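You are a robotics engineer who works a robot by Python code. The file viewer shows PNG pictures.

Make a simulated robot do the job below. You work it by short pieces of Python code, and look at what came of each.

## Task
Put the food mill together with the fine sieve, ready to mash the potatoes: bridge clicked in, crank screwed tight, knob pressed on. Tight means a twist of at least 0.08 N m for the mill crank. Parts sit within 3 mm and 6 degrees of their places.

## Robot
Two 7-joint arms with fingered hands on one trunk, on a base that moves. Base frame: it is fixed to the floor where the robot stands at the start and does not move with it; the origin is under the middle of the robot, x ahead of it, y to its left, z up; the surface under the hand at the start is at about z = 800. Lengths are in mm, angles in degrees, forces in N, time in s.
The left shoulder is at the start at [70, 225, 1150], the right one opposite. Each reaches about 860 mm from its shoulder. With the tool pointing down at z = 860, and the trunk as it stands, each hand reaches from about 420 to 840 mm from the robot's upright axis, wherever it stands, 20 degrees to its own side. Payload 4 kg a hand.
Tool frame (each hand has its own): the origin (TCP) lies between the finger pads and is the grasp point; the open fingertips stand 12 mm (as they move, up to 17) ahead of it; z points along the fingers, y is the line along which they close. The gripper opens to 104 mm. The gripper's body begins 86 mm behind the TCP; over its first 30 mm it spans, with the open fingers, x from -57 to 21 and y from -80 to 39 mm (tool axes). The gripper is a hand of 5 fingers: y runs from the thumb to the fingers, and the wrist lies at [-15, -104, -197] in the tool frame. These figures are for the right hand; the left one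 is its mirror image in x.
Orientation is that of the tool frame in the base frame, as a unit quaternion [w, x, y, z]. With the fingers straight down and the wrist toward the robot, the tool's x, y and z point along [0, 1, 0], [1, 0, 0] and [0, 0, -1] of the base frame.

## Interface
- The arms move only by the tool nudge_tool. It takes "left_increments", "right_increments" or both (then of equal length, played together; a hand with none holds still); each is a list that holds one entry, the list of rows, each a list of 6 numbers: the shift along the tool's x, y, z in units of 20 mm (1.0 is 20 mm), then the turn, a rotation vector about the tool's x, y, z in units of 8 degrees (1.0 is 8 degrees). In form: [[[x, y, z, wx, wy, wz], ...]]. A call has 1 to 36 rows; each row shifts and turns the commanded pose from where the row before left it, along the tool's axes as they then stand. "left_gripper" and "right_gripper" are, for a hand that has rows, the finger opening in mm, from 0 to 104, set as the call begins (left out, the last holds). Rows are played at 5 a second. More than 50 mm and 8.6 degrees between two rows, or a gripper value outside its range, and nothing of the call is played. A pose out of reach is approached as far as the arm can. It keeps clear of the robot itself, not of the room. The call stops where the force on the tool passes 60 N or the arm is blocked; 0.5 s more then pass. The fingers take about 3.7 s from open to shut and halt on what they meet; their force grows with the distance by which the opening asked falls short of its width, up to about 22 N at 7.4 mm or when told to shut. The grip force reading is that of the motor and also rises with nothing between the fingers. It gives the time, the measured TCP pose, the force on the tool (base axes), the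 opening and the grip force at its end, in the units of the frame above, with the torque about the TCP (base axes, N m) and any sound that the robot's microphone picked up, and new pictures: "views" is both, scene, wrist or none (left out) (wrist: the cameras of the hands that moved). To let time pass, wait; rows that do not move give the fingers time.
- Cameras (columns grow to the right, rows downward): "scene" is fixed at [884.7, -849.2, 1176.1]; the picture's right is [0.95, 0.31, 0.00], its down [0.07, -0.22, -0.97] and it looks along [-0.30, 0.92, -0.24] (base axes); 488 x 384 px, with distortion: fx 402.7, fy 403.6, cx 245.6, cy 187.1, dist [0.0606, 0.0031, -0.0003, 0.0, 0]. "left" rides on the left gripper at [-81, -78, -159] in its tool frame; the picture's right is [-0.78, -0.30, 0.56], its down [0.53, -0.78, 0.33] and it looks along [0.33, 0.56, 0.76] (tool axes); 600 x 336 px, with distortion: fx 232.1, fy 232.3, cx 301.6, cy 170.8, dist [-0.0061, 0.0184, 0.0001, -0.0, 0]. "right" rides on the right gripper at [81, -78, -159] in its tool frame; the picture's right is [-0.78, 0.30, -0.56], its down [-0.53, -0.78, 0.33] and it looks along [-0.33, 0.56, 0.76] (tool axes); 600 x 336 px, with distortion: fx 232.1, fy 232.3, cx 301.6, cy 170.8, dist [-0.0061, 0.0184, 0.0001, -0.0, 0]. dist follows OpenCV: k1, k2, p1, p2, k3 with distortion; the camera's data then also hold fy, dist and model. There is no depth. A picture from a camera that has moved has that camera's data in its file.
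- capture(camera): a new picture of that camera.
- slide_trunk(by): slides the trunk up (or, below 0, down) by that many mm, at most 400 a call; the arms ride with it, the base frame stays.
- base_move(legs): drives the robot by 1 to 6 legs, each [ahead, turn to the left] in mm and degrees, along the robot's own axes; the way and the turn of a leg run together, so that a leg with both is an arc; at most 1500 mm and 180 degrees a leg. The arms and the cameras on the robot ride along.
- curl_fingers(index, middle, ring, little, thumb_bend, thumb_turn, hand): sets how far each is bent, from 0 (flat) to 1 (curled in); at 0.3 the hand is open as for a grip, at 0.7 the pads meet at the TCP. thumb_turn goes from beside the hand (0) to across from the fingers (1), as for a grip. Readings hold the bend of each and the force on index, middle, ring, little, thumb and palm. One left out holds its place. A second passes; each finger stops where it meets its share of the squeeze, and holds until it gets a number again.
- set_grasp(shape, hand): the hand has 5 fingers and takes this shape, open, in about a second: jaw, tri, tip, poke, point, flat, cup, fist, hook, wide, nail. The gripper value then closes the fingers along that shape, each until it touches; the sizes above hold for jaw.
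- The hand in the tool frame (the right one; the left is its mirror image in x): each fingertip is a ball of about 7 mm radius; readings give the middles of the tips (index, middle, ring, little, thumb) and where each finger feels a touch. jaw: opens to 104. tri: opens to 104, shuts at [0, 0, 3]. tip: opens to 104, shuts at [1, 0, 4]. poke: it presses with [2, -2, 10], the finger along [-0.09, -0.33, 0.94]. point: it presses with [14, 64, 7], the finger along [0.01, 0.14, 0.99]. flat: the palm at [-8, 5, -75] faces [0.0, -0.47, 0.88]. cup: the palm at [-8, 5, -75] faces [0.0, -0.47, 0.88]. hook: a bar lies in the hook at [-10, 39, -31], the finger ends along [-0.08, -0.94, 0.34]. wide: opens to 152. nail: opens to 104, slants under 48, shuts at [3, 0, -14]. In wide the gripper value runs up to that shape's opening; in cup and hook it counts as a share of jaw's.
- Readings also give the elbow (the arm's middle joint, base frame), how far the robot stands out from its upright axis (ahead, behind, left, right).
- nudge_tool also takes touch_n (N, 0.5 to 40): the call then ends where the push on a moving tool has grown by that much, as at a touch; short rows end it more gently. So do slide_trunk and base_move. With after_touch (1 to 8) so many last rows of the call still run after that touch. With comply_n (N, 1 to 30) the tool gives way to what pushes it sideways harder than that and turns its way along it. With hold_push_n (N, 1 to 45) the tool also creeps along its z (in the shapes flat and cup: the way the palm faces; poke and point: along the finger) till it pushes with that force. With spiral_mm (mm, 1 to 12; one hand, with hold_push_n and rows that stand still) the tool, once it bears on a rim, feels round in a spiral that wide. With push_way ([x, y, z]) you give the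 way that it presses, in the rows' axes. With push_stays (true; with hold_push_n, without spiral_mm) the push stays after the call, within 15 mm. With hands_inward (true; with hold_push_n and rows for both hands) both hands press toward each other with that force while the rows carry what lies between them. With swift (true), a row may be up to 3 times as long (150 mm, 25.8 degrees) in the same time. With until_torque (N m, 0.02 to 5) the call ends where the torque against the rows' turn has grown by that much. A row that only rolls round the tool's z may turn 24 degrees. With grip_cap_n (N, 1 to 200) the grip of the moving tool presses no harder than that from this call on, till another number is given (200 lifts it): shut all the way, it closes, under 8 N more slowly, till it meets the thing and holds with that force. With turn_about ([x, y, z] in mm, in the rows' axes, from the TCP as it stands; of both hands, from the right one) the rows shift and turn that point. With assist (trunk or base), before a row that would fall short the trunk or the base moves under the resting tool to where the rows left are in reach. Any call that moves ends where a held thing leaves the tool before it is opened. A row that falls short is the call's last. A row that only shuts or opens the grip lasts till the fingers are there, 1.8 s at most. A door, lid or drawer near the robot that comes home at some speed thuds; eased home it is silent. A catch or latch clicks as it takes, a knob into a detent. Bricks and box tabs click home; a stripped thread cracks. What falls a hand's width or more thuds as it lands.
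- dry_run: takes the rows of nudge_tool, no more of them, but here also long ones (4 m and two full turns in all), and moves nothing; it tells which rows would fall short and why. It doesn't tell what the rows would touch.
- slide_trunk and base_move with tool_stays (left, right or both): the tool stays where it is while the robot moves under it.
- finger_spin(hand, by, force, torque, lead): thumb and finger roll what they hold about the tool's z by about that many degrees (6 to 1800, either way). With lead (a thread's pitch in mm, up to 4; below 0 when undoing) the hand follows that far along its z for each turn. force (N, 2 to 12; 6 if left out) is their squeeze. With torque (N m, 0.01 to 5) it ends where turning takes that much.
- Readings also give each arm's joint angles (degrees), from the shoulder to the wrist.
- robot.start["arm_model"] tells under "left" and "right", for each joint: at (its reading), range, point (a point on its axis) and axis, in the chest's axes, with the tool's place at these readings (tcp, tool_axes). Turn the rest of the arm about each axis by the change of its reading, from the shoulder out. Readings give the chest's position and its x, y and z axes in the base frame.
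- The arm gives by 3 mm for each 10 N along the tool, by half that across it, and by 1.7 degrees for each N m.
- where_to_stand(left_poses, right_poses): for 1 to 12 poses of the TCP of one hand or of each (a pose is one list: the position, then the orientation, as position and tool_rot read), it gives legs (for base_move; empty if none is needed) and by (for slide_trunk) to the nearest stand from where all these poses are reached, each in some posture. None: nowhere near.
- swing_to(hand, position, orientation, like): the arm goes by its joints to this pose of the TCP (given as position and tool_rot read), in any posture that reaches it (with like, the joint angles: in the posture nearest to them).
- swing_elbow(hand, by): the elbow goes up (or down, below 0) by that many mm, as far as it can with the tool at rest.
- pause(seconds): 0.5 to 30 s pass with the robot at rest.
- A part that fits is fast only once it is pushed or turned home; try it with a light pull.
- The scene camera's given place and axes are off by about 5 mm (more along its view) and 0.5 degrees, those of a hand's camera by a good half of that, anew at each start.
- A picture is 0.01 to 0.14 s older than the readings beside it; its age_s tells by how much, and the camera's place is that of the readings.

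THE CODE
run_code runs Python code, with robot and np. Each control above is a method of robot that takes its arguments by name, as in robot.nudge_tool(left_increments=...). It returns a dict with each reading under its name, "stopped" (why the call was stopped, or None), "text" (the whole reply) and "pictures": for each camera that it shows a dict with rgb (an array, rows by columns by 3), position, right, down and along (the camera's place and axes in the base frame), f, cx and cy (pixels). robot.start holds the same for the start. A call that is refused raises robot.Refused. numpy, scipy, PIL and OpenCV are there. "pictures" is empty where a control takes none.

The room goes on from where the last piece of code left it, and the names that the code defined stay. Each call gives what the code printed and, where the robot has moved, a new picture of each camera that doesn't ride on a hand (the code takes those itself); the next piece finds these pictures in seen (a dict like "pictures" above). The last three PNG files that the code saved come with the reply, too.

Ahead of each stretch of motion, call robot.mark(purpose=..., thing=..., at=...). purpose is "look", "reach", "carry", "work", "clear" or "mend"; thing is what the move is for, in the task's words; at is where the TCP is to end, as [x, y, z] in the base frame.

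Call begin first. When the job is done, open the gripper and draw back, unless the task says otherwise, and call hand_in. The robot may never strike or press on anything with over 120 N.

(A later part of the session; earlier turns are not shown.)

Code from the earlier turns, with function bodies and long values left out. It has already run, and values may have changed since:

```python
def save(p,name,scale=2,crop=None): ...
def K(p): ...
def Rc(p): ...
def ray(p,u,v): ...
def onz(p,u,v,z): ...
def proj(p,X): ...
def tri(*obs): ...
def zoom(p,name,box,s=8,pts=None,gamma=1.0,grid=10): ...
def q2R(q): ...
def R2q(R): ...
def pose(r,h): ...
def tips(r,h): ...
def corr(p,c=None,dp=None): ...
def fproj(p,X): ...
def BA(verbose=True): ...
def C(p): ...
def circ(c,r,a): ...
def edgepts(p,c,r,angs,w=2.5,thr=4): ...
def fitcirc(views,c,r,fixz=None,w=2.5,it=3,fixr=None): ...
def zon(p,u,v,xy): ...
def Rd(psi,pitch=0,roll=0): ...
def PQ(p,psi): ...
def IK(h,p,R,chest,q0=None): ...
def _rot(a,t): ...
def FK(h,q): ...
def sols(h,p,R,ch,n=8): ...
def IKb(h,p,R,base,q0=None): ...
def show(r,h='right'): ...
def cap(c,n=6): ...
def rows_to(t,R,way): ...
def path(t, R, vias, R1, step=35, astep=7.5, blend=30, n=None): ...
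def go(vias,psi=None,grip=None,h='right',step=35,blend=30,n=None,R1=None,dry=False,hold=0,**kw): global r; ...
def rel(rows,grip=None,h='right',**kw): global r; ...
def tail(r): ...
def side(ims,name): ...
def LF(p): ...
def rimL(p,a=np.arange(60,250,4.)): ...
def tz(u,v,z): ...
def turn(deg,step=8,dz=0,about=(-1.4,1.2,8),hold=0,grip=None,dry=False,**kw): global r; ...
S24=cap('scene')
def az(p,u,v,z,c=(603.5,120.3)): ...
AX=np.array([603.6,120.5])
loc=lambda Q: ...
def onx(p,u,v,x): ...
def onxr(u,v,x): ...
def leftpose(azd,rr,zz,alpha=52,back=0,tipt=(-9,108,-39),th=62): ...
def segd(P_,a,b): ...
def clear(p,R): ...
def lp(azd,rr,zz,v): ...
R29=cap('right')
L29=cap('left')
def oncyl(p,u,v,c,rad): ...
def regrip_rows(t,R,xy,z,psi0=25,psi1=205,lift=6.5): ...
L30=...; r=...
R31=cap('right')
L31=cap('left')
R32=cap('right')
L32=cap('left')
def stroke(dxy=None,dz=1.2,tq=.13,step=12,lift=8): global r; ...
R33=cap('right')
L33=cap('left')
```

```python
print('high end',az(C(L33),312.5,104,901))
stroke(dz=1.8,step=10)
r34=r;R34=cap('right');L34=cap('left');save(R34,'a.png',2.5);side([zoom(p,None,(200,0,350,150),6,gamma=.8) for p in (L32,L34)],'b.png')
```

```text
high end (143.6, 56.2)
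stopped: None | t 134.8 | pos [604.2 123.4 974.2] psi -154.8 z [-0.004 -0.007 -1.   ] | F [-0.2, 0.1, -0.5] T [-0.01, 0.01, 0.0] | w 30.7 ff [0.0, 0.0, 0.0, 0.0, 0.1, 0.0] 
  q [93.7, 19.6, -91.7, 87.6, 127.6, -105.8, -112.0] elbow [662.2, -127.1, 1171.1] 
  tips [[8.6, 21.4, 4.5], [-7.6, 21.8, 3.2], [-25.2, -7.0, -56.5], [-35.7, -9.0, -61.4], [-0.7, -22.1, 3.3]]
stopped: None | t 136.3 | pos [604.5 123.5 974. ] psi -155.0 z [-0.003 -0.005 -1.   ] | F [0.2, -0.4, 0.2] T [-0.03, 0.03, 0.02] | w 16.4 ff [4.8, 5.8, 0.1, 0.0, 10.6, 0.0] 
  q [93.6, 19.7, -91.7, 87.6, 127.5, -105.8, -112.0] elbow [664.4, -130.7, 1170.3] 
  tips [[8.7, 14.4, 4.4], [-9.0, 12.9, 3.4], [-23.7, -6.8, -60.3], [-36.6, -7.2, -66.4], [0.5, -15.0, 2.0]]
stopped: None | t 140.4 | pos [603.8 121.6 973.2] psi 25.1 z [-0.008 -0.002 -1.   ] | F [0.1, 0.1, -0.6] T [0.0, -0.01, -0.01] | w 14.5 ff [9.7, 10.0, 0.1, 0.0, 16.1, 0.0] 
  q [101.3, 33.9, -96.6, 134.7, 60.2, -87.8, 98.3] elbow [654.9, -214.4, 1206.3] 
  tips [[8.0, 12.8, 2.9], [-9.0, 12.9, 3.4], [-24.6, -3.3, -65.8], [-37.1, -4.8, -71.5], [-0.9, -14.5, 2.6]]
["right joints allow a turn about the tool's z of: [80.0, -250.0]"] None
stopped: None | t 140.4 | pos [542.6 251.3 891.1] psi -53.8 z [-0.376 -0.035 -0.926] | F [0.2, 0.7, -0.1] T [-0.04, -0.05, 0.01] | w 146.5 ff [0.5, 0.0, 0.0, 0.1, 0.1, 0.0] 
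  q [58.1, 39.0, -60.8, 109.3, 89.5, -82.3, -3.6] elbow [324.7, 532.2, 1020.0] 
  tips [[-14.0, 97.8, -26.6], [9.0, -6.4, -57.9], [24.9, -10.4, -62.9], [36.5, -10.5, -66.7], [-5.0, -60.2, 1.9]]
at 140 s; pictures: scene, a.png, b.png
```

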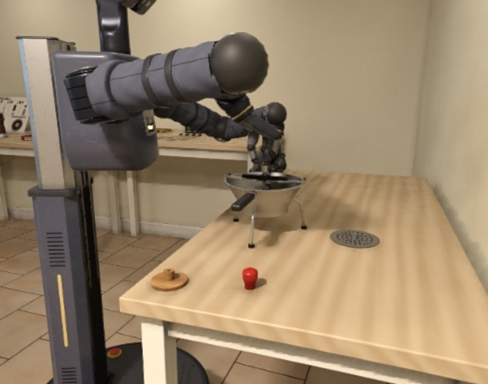

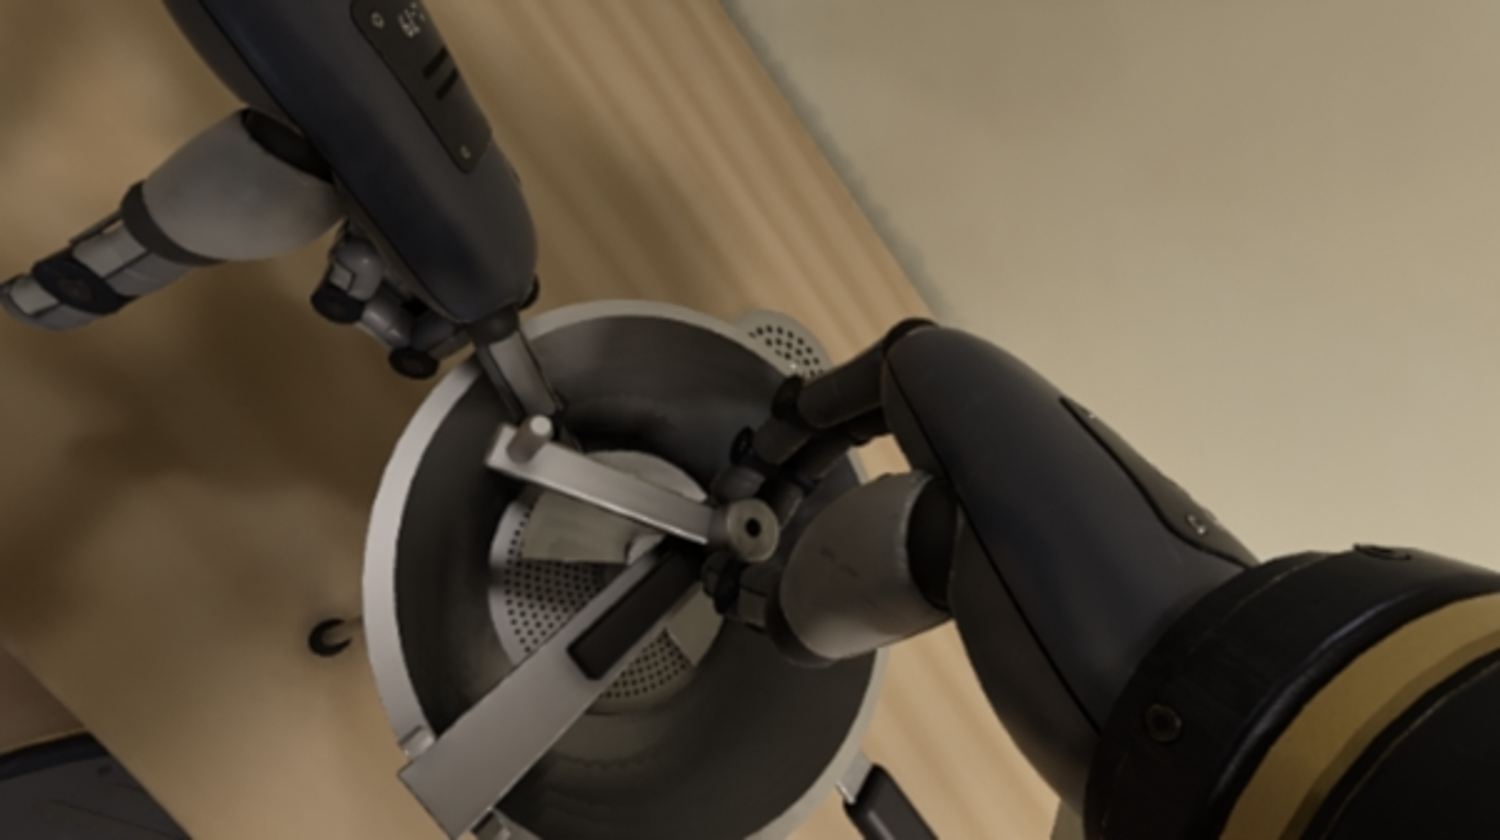

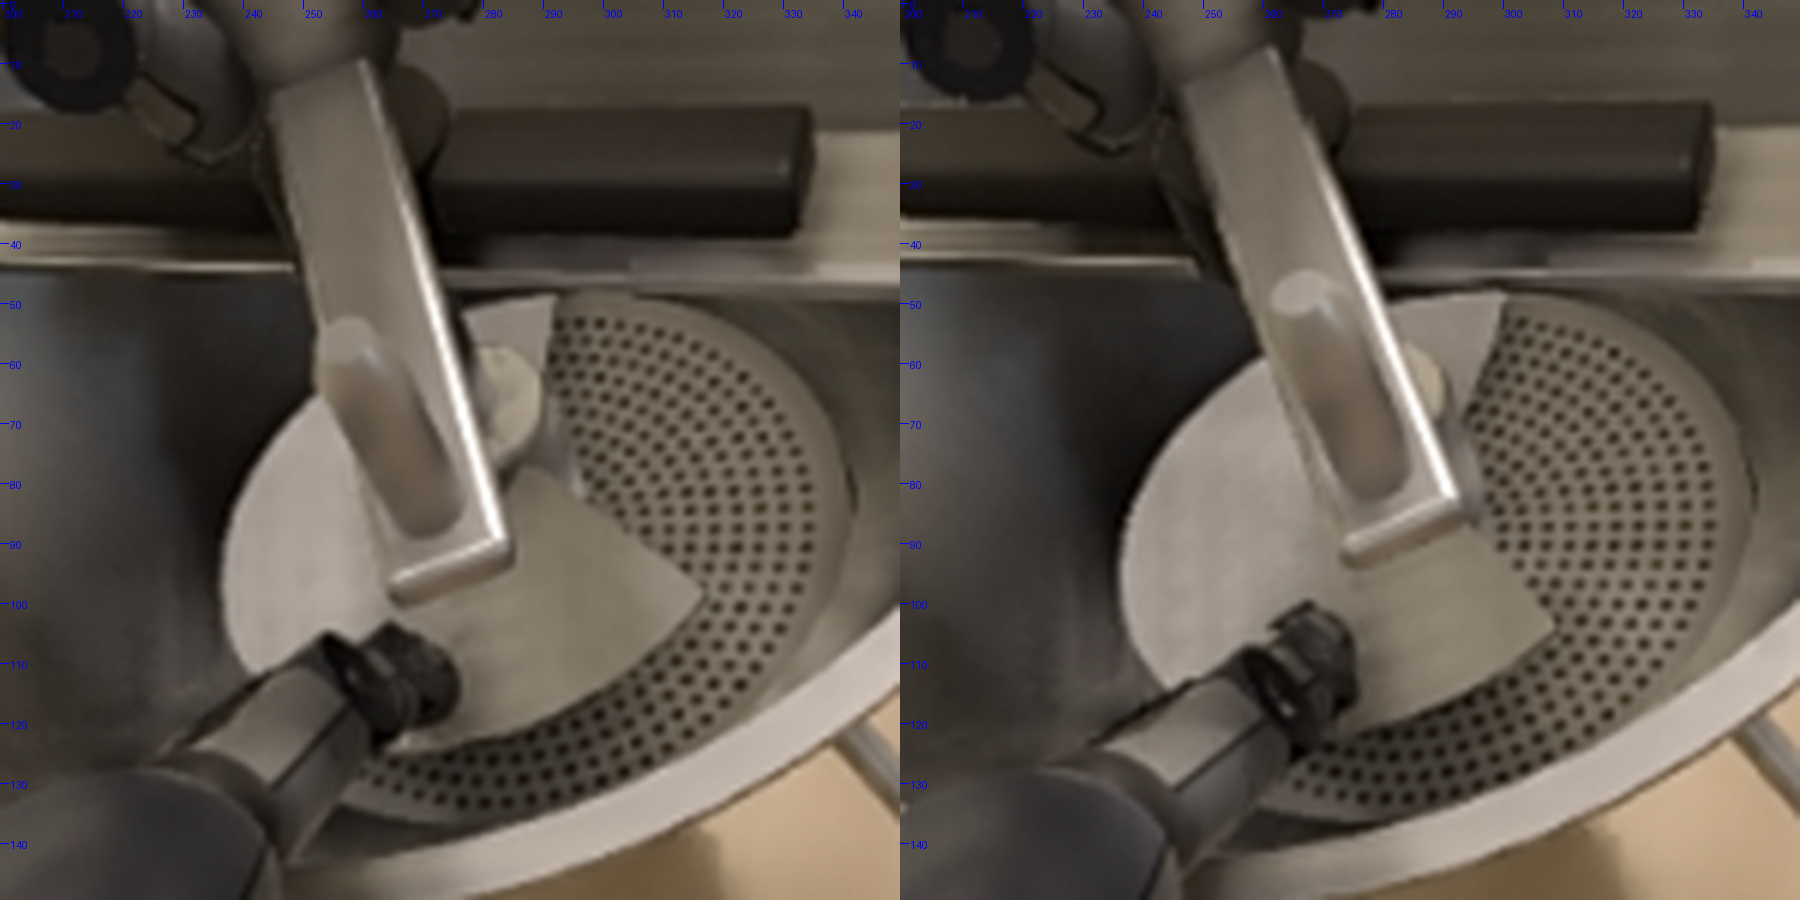

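```python
side([zoom(p,None,(185,150,325,280),6,gamma=.7) for p in (R29,R32)],'a.png');side([zoom(p,None,(185,150,325,280),6,gamma=.7) for p in (R33,R34)],'b.png')
S34=cap('scene',12)
side([zoom(p,None,(235,150,295,190),14,gamma=.7) for p in (S24,S34)],'c.png')
```

```text
at 140 s; pictures: a.png, b.png, c.png
```

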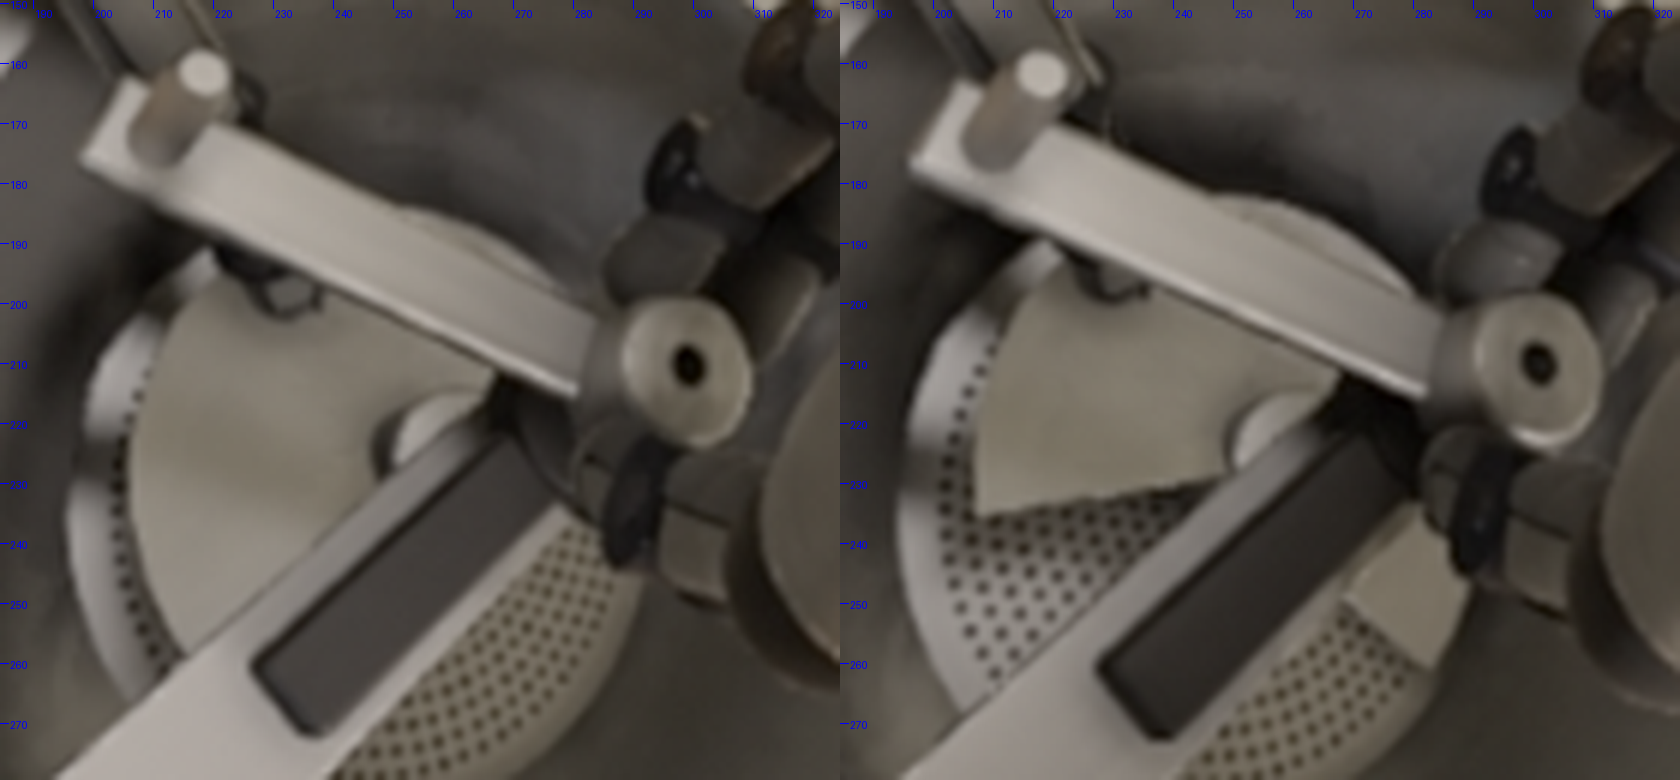

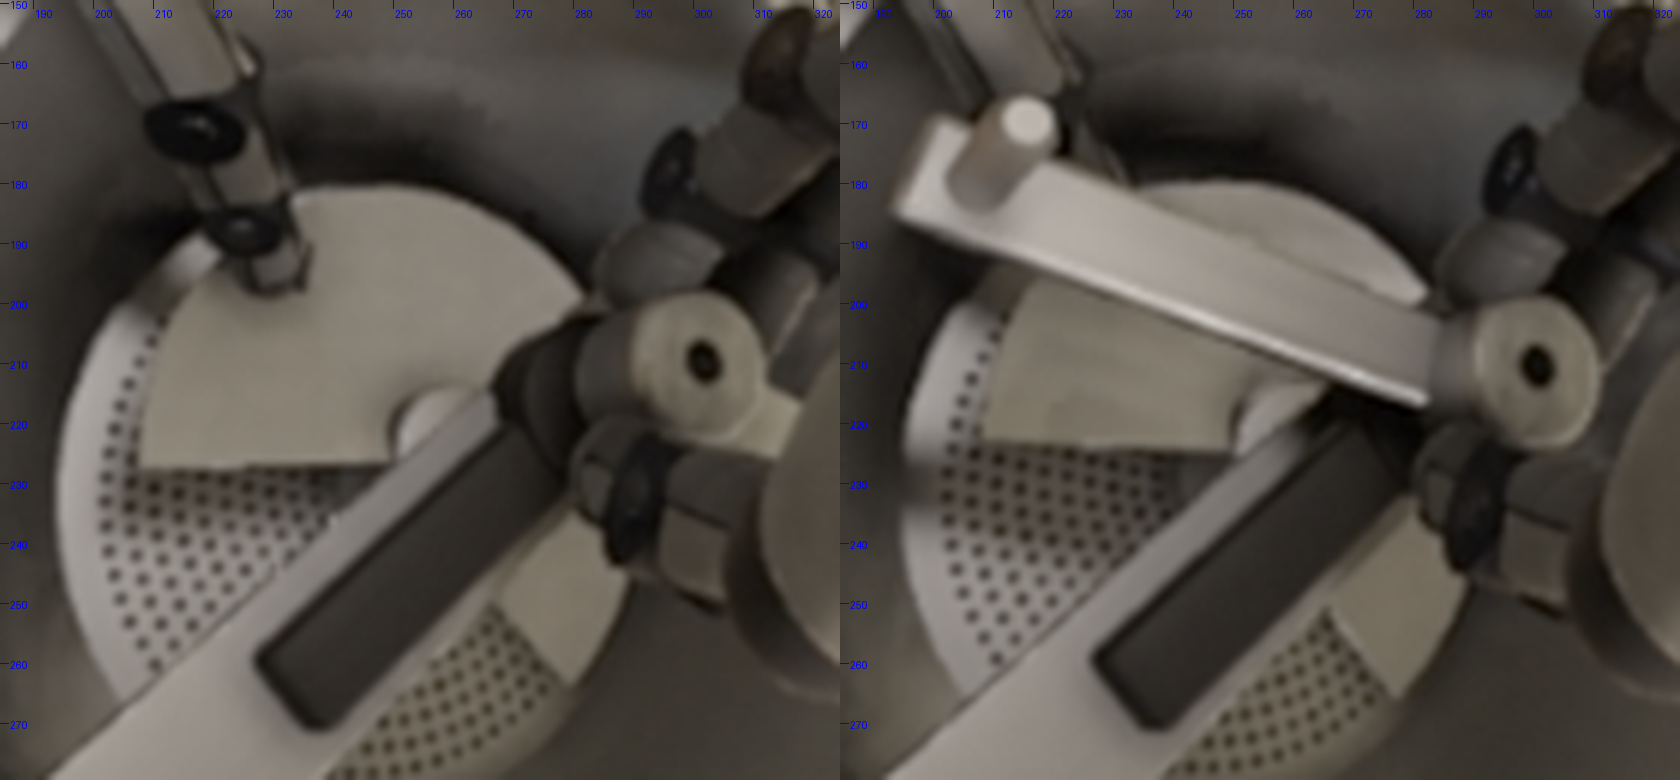

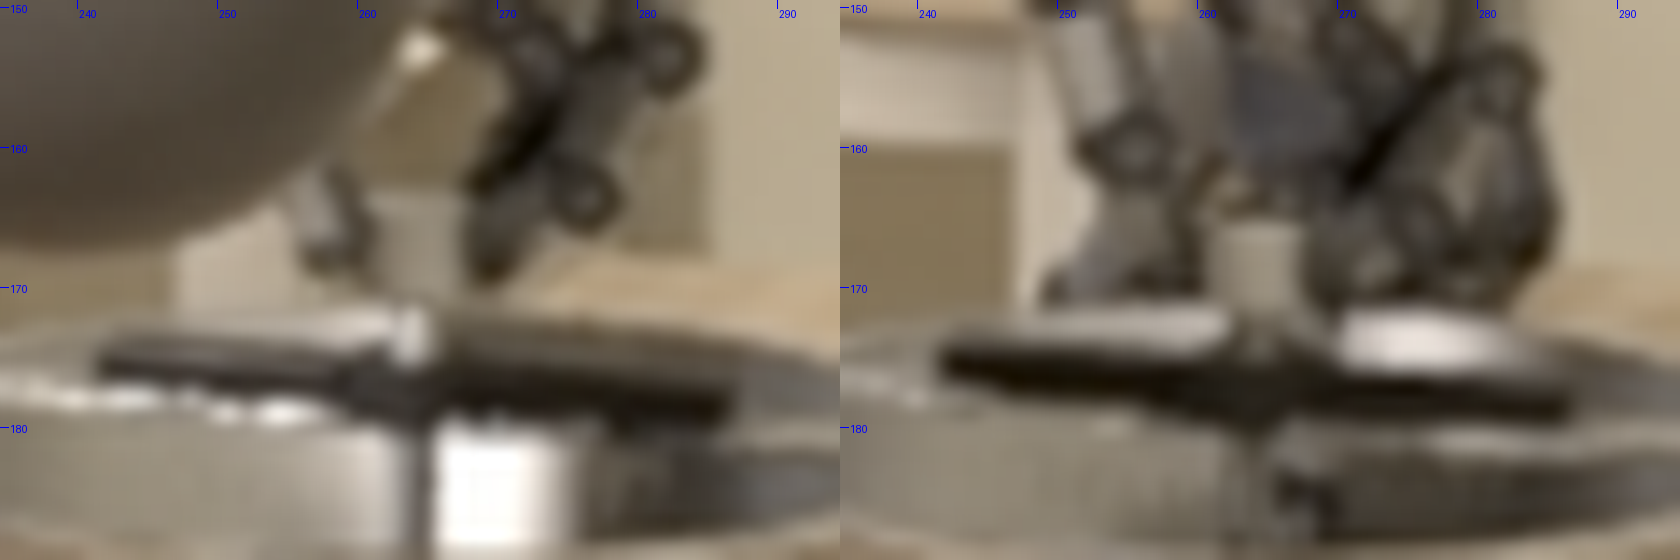

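```python
def reg(p,angs):
    v,e,n=fitcirc([(p,angs)],[604,121,939],98.2,fixr=98.2,w=4);q=C(p);q['position']=q['position']+np.array([*AX,938.5])-v[:3];return q
aR=np.r_[45:80:3,112:165:3,196:230:3.];aL=np.r_[15:70:3,112:168:3.]
def hubz(q,u,v):
    o,d=ray(q,u,v);t=((AX-o[:2])@d[:2])/(d[:2]@d[:2]);return round((o+t*d)[2],1)
for nm,Rp,Lp,hu,pr,pl in (('29',R29,L29,(299.2,210.2),(218.3,161.6),(249.5,55.3)),('31',R31,L31,(301.4,210.4),None,None),('32',R32,L32,(301,210),(218,161.8),(257.3,56)),('33',R33,L33,(301.8,209.7),None,None),('34',R34,L34,(300.7,210.4),(215.7,169.5),(266.3,48))):
    q=reg(Rp,aR);s=f'{nm} camz {q["position"][2]:.1f} hub z on axis {hubz(q,*hu)}'
    if pr:
        Q,e=tri((q,*pr),(reg(Lp,aL),*pl));s+=f' pin {Q.round(1)} r {np.linalg.norm(Q[:2]-AX):.1f} {np.round(e,1)}'
    print(s)
print(r['left_bend'],r.get('left_touch'),tips(r,'left')[0])
```

```text
29 camz 1140.4 hub z on axis 978.9 pin [567.4 187.8 990.3] r 76.5 [0.2 0.2]
31 camz 1135.8 hub z on axis 979.0
32 camz 1133.3 hub z on axis 977.3 pin [564.8 186.9 988.7] r 77.0 [0.1 0.1]
33 camz 1133.4 hub z on axis 978.3
34 camz 1134.9 hub z on axis 977.3 pin [560.8 182.9 989. ] r 75.7 [0.2 0.2]
[0.0, 1.0, 1.0, 1.0, 0.3, 0.95] [[-13.2, 100.0, -21.0], None, None, None, None] [599.03193741 166.42790491 900.07574038]
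at 140 s; pictures: none, as the robot has not moved
```

```python
robot.mark(purpose='work',thing='mill blade, to hold it still',at=[543,251,892])
r=robot.curl_fingers(index=0.025,hand='left');show(r,'left');print(r['left_bend'],r.get('left_touch'),tips(r,'left')[0])
if abs(r['left_contact_force'][2])<12:
    robot.mark(purpose='work',thing='crank',at=[603.6,121.5,974])
    stroke(dz=1.2,step=10)
    r35=r;R35=cap('right');L35=cap('left');zoom(R35,'a.png',(185,150,325,280),7,gamma=.7);side([zoom(p,None,(200,0,350,150),6,gamma=.8) for p in (L33,L35)],'b.png')
    side([zoom(p,None,(230,0,285,50),11,gamma=.6) for p in (L31,L33,L35)],'c.png')
```

```text
stopped: None | t 141.8 | pos [543.  251.1 891.6] psi -53.8 z [-0.376 -0.036 -0.926] | F [0.7, -0.5, 3.1] T [-0.17, -0.11, 0.02] | w 144.3 ff [2.0, 0.1, 0.0, 0.0, 0.0, 0.1] 
  q [58.2, 39.0, -60.8, 109.3, 89.6, -82.2, -3.7] elbow [324.7, 532.2, 1020.0] 
  tips [[-11.7, 96.5, -25.4], [9.0, -6.4, -57.9], [24.9, -10.4, -62.9], [36.5, -10.5, -66.7], [-5.0, -60.2, 1.9]]
[0.0, 1.0, 1.0, 1.0, 0.3, 0.95] [[-10.9, 97.5, -20.2], None, None, None, None] [599.8635788  168.62111966 899.22021676]
stopped: None | t 145.7 | pos [603.1 121.4 975.7] psi -154.7 z [ 0.001  0.002 -1.   ] | F [0.1, -0.5, -0.1] T [-0.01, 0.0, -0.02] | w 30.0 ff [0.0, 0.0, 0.1, 0.0, 0.0, 0.0] 
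  q [92.3, 19.9, -89.8, 88.1, 126.2, -106.4, -111.2] elbow [663.3, -129.9, 1163.9] 
  tips [[8.8, 21.1, 4.2], [-8.2, 20.4, 3.6], [-24.6, -6.6, -56.2], [-35.8, -8.6, -61.8], [0.6, -23.6, 2.9]]
stopped: None | t 147.2 | pos [603.8 122.7 973.4] psi -155.0 z [ 0.003  0.001 -1.   ] | F [1.3, 1.6, -0.3] T [-0.03, 0.0, 0.02] | w 16.8 ff [5.1, 7.4, 0.0, 0.0, 12.7, 0.0] 
  q [92.3, 19.9, -89.8, 88.1, 126.2, -106.4, -111.1] elbow [663.3, -129.9, 1163.9] 
  tips [[9.3, 11.9, 3.1], [-8.0, 13.2, 2.9], [-24.9, -6.3, -59.9], [-35.8, -7.6, -66.6], [0.8, -15.9, 2.4]]
stopped: None | t 151.3 | pos [602.5 122.5 972.8] psi 24.7 z [ 0.006 -0.002 -1.   ] | F [-0.9, 1.6, 2.5] T [0.0, -0.06, -0.02] | w 15.4 ff [9.5, 11.6, 0.1, 0.1, 18.1, 0.1] 
  q [97.9, 33.6, -93.7, 135.0, 58.2, -90.9, 97.8] elbow [661.0, -207.1, 1189.1] 
  tips [[9.1, 12.7, 3.6], [-9.3, 13.7, 3.0], [-24.9, -4.0, -64.5], [-37.0, -5.5, -71.0], [0.1, -13.8, 1.9]]
["right joints allow a turn about the tool's z of: [80.0, -250.0]"] None
stopped: None | t 151.3 | pos [543.9 250.5 894.2] psi -53.9 z [-0.366 -0.042 -0.93 ] | F [2.7, -1.4, 5.1] T [-0.41, -0.29, 0.1] | w 140.2 ff [5.3, 0.1, 0.0, 0.1, 0.1, 0.0] 
  q [58.0, 39.1, -60.5, 109.4, 89.8, -81.8, -4.0] elbow [327.4, 533.2, 1020.2] 
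  tips [[-11.3, 92.5, -20.6], [9.0, -6.4, -57.9], [24.9, -10.4, -62.9], [36.5, -10.5, -66.7], [-5.0, -60.2, 1.9]]
at 152 s; pictures: scene, a.png, b.png, c.png
```

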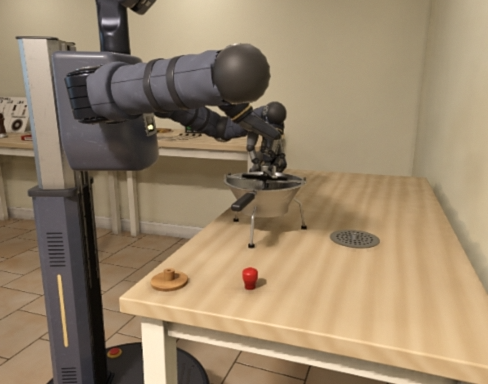

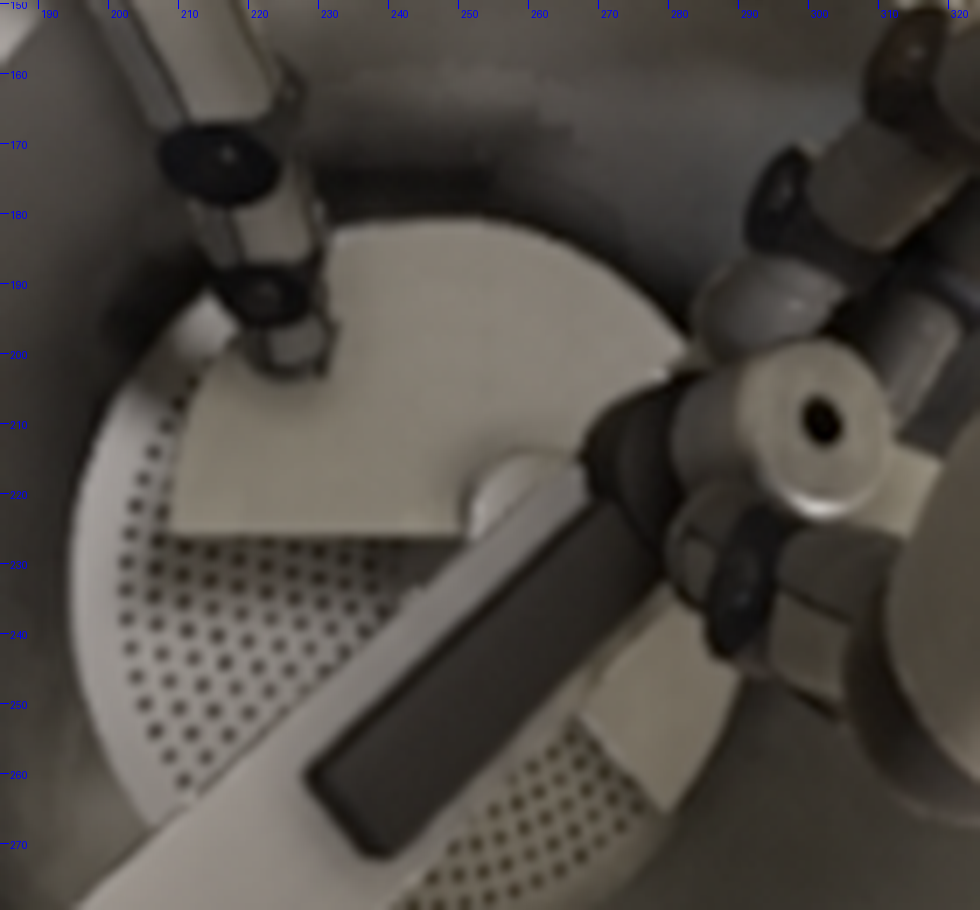

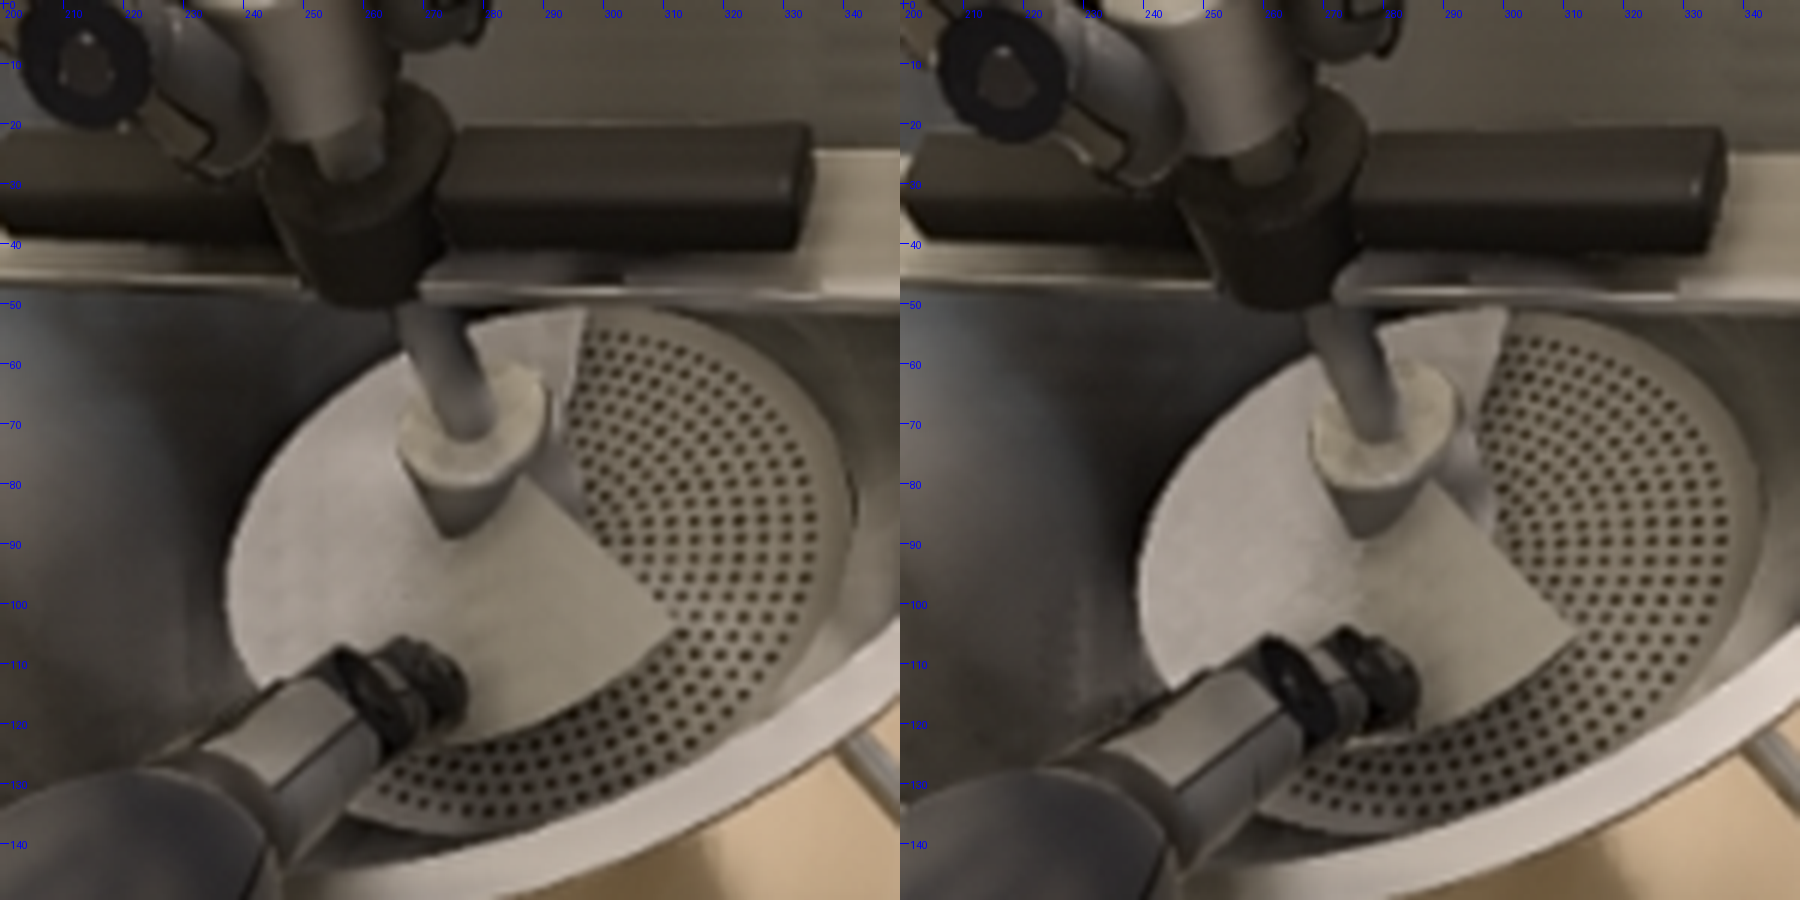

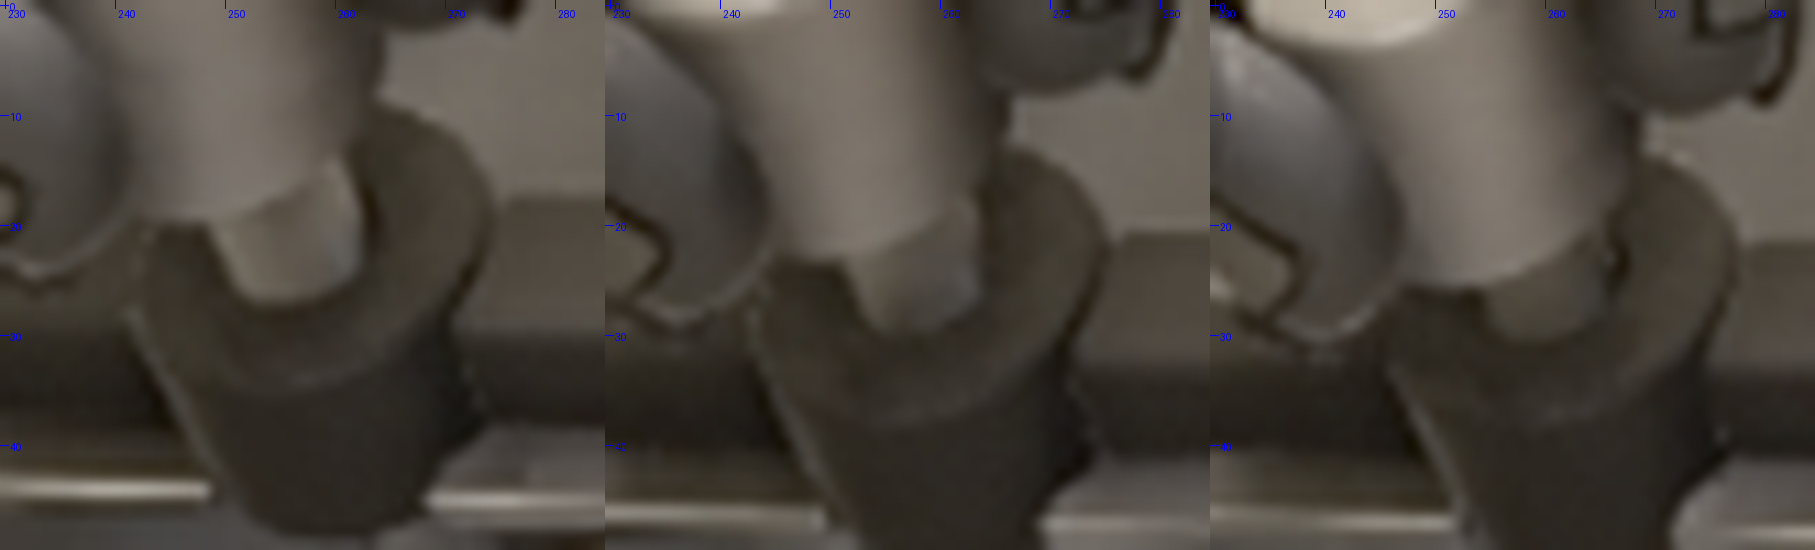

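```python
stroke(dz=1.8,step=10)
r36=r;R36=cap('right');L36=cap('left');zoom(R36,'a.png',(185,150,325,280),7,gamma=.7);side([zoom(p,None,(200,0,350,150),6,gamma=.8) for p in (L34,L36)],'b.png')
```

```text
stopped: None | t 155.6 | pos [604.3 121.9 974.7] psi -155.0 z [-0.006 -0.001 -1.   ] | F [0.5, 0.4, 0.1] T [0.05, 0.0, 0.02] | w 30.7 ff [0.0, 0.0, 0.0, 0.1, 0.1, 0.0] 
  q [92.7, 19.9, -90.7, 87.9, 126.9, -106.0, -111.7] elbow [664.3, -129.9, 1167.1] 
  tips [[9.5, 20.9, 3.9], [-8.9, 21.3, 2.9], [-24.9, -7.0, -54.1], [-37.2, -7.7, -61.8], [0.4, -22.0, 3.3]]
stopped: None | t 157.8 | pos [603.6 121.4 974.6] psi -154.4 z [-0.005 -0.004 -1.   ] | F [2.3, 1.4, 0.4] T [0.03, 0.0, -0.01] | w 13.2 ff [7.4, 7.0, 0.0, 0.0, 16.5, 0.0] 
  q [92.6, 19.8, -90.7, 87.8, 126.6, -106.3, -112.0] elbow [665.1, -131.7, 1165.6] 
  tips [[9.7, 13.1, 3.7], [-9.3, 12.4, 3.5], [-24.8, -5.1, -64.9], [-37.6, -6.2, -69.5], [0.2, -15.0, 3.3]]
stopped: None | t 162.3 | pos [602.5 121.5 973.5] psi 25.5 z [-0.002  0.001 -1.   ] | F [0.5, -0.1, 3.0] T [0.01, -0.06, 0.03] | w 13.3 ff [8.5, 7.4, 0.0, 0.0, 15.2, 0.0] 
  q [98.7, 34.3, -94.7, 135.2, 58.5, -89.1, 97.2] elbow [660.3, -215.0, 1192.6] 
  tips [[8.2, 13.0, 4.2], [-9.3, 12.4, 3.5], [-25.4, -4.1, -65.9], [-37.6, -6.2, -69.5], [-0.2, -14.5, 1.8]]
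["right joints allow a turn about the tool's z of: [80.0, -250.0]"] None
stopped: None | t 162.3 | pos [544.6 250.2 891.1] psi -53.8 z [-0.374 -0.034 -0.927] | F [2.1, -0.2, 1.8] T [-0.09, -0.11, 0.06] | w 140.6 ff [1.5, 0.0, 0.0, 0.1, 0.0, 0.0] 
  q [58.0, 39.0, -60.9, 109.2, 89.4, -82.0, -3.8] elbow [327.7, 532.2, 1020.5] 
  tips [[-11.1, 93.9, -21.8], [9.0, -6.4, -57.9], [24.9, -10.4, -62.9], [36.5, -10.5, -66.7], [-5.0, -60.2, 1.9]]
at 162 s; pictures: scene, a.png, b.png
```

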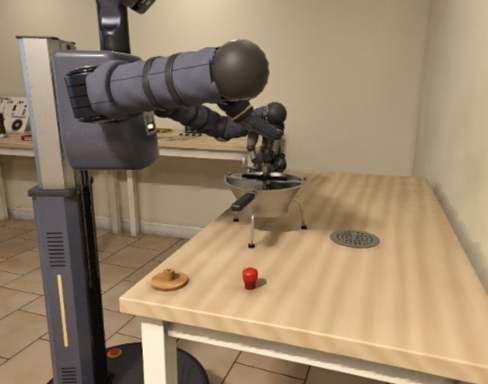

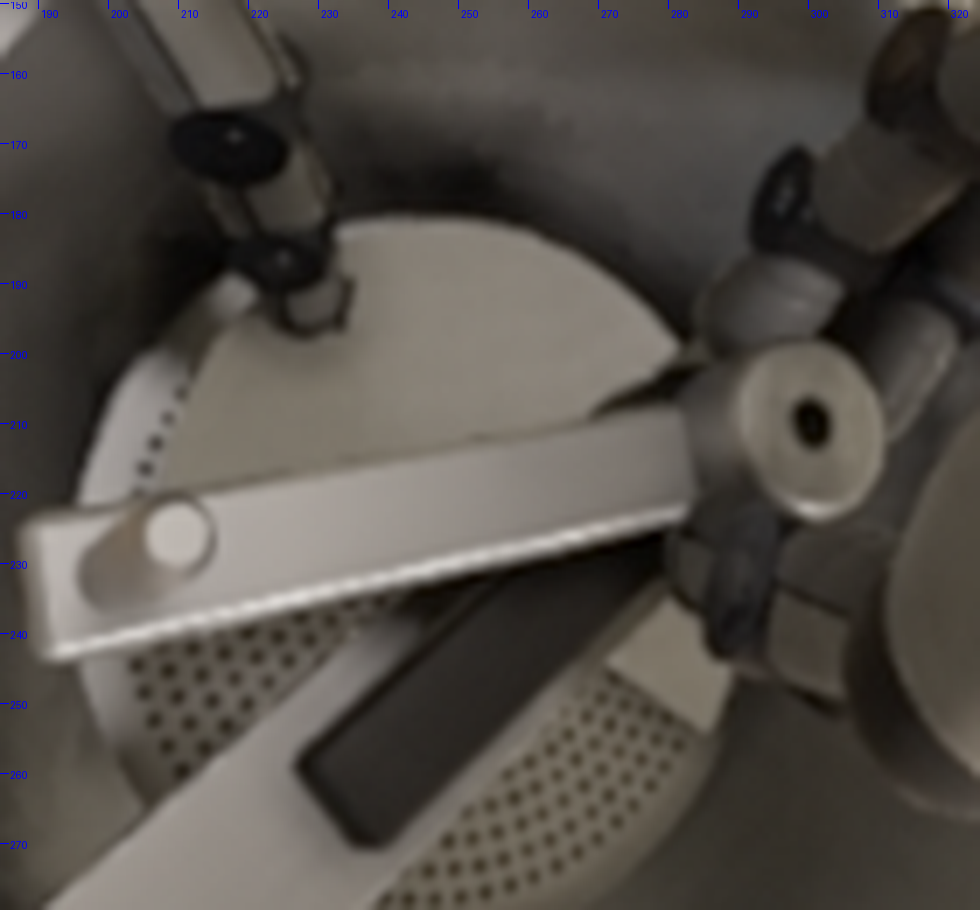

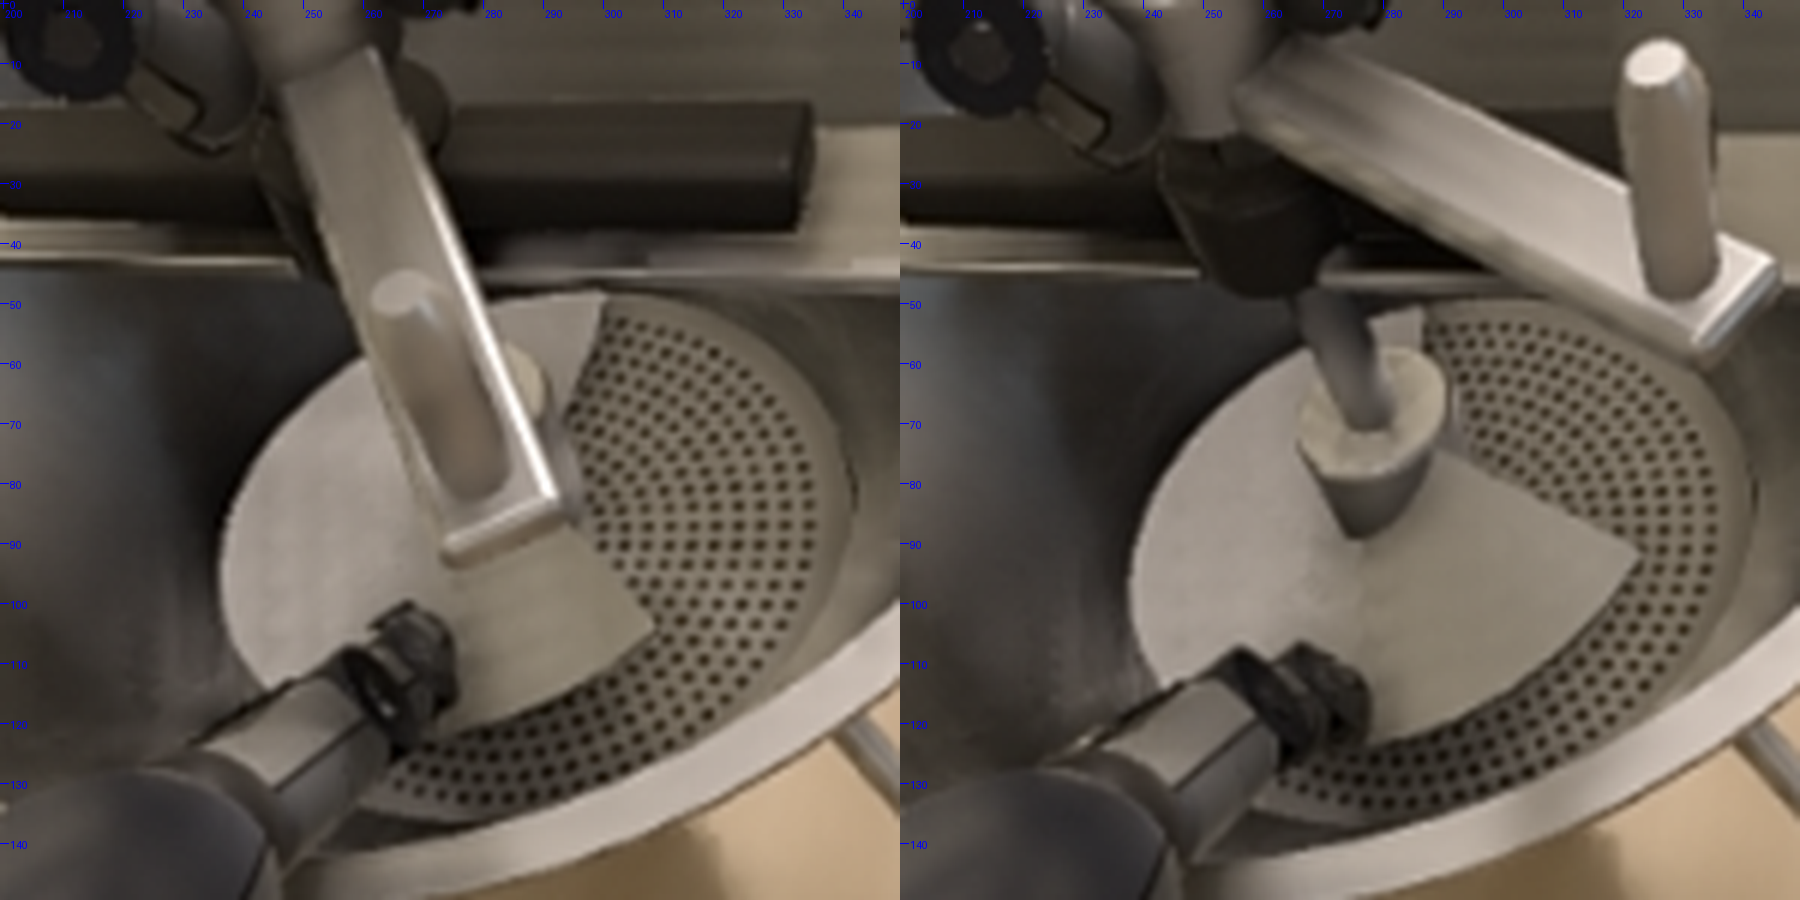

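```python
print('crank az',az(C(R36),209.5,226,987),'high end',az(C(L36),323,91.5,901))
t,R=pose(r,'right')
w=[(t,R),(t+[0,0,6.5],Rd(26)),(t+[0,0,8.5],Rd(33))]+[(t+[0,0,8.5],Rd(a)) for a in np.linspace(33,233,10)[1:]]+[(t+[0,0,8],Rd(240))]
rows=np.array(rows_to(t,R,w));rows[abs(rows)<1e-9]=0;rows=rows.tolist()
d=robot.dry_run(right_increments=[rows])['text'];print(d)
if d.startswith('every row'):
    r=robot.nudge_tool(right_increments=[rows],right_gripper=29);show(r);show(r,'left')
    r37=r;R37=cap('right');L37=cap('left');save(R37,'a.png',2.5);side([zoom(p,None,(200,0,370,150),5,gamma=.8) for p in (L36,L37)],'b.png')
```

```text
crank az (153.0, 74.6) high end (158.9, 56.1)
every row is in reach
right fingertips at the last pose, as now bent (base frame): [[604.0, 106.0, 977.0], [589.0, 114.0, 978.0], [584.0, 137.0, 1047.0], [574.0, 145.0, 1051.0], [611.0, 134.0, 979.0]]
stopped: None | t 167.2 | pos [603.1 122.1 980.8] psi -119.9 z [-0.005 -0.003 -1.   ] | F [0.2, -0.5, -0.4] T [-0.02, 0.03, 0.0] | w 30.6 ff [0.0, 0.1, 0.0, 0.0, 0.0, 0.0] 
  q [104.1, 11.7, -104.1, 89.1, 125.9, -109.9, -143.5] elbow [649.1, -86.5, 1234.3] 
  tips [[7.7, 21.9, 4.4], [-8.4, 21.8, 3.0], [-25.0, -7.2, -55.9], [-36.0, -7.8, -61.6], [0.6, -22.6, 2.8]]
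stopped: None | t 167.2 | pos [542.7 249.8 891.6] psi -53.8 z [-0.378 -0.029 -0.925] | F [0.3, -0.4, 0.6] T [0.05, 0.02, -0.04] | w 143.9 ff [0.6, 0.0, 0.1, 0.1, 0.1, 0.0] 
  q [58.0, 39.0, -61.1, 109.2, 89.3, -82.2, -3.7] elbow [327.7, 532.2, 1020.5] 
  tips [[-12.1, 95.9, -24.1], [9.0, -6.4, -57.9], [24.9, -10.4, -62.9], [36.5, -10.5, -66.7], [-5.0, -60.2, 1.9]]
at 167 s; pictures: scene, a.png, b.png
```

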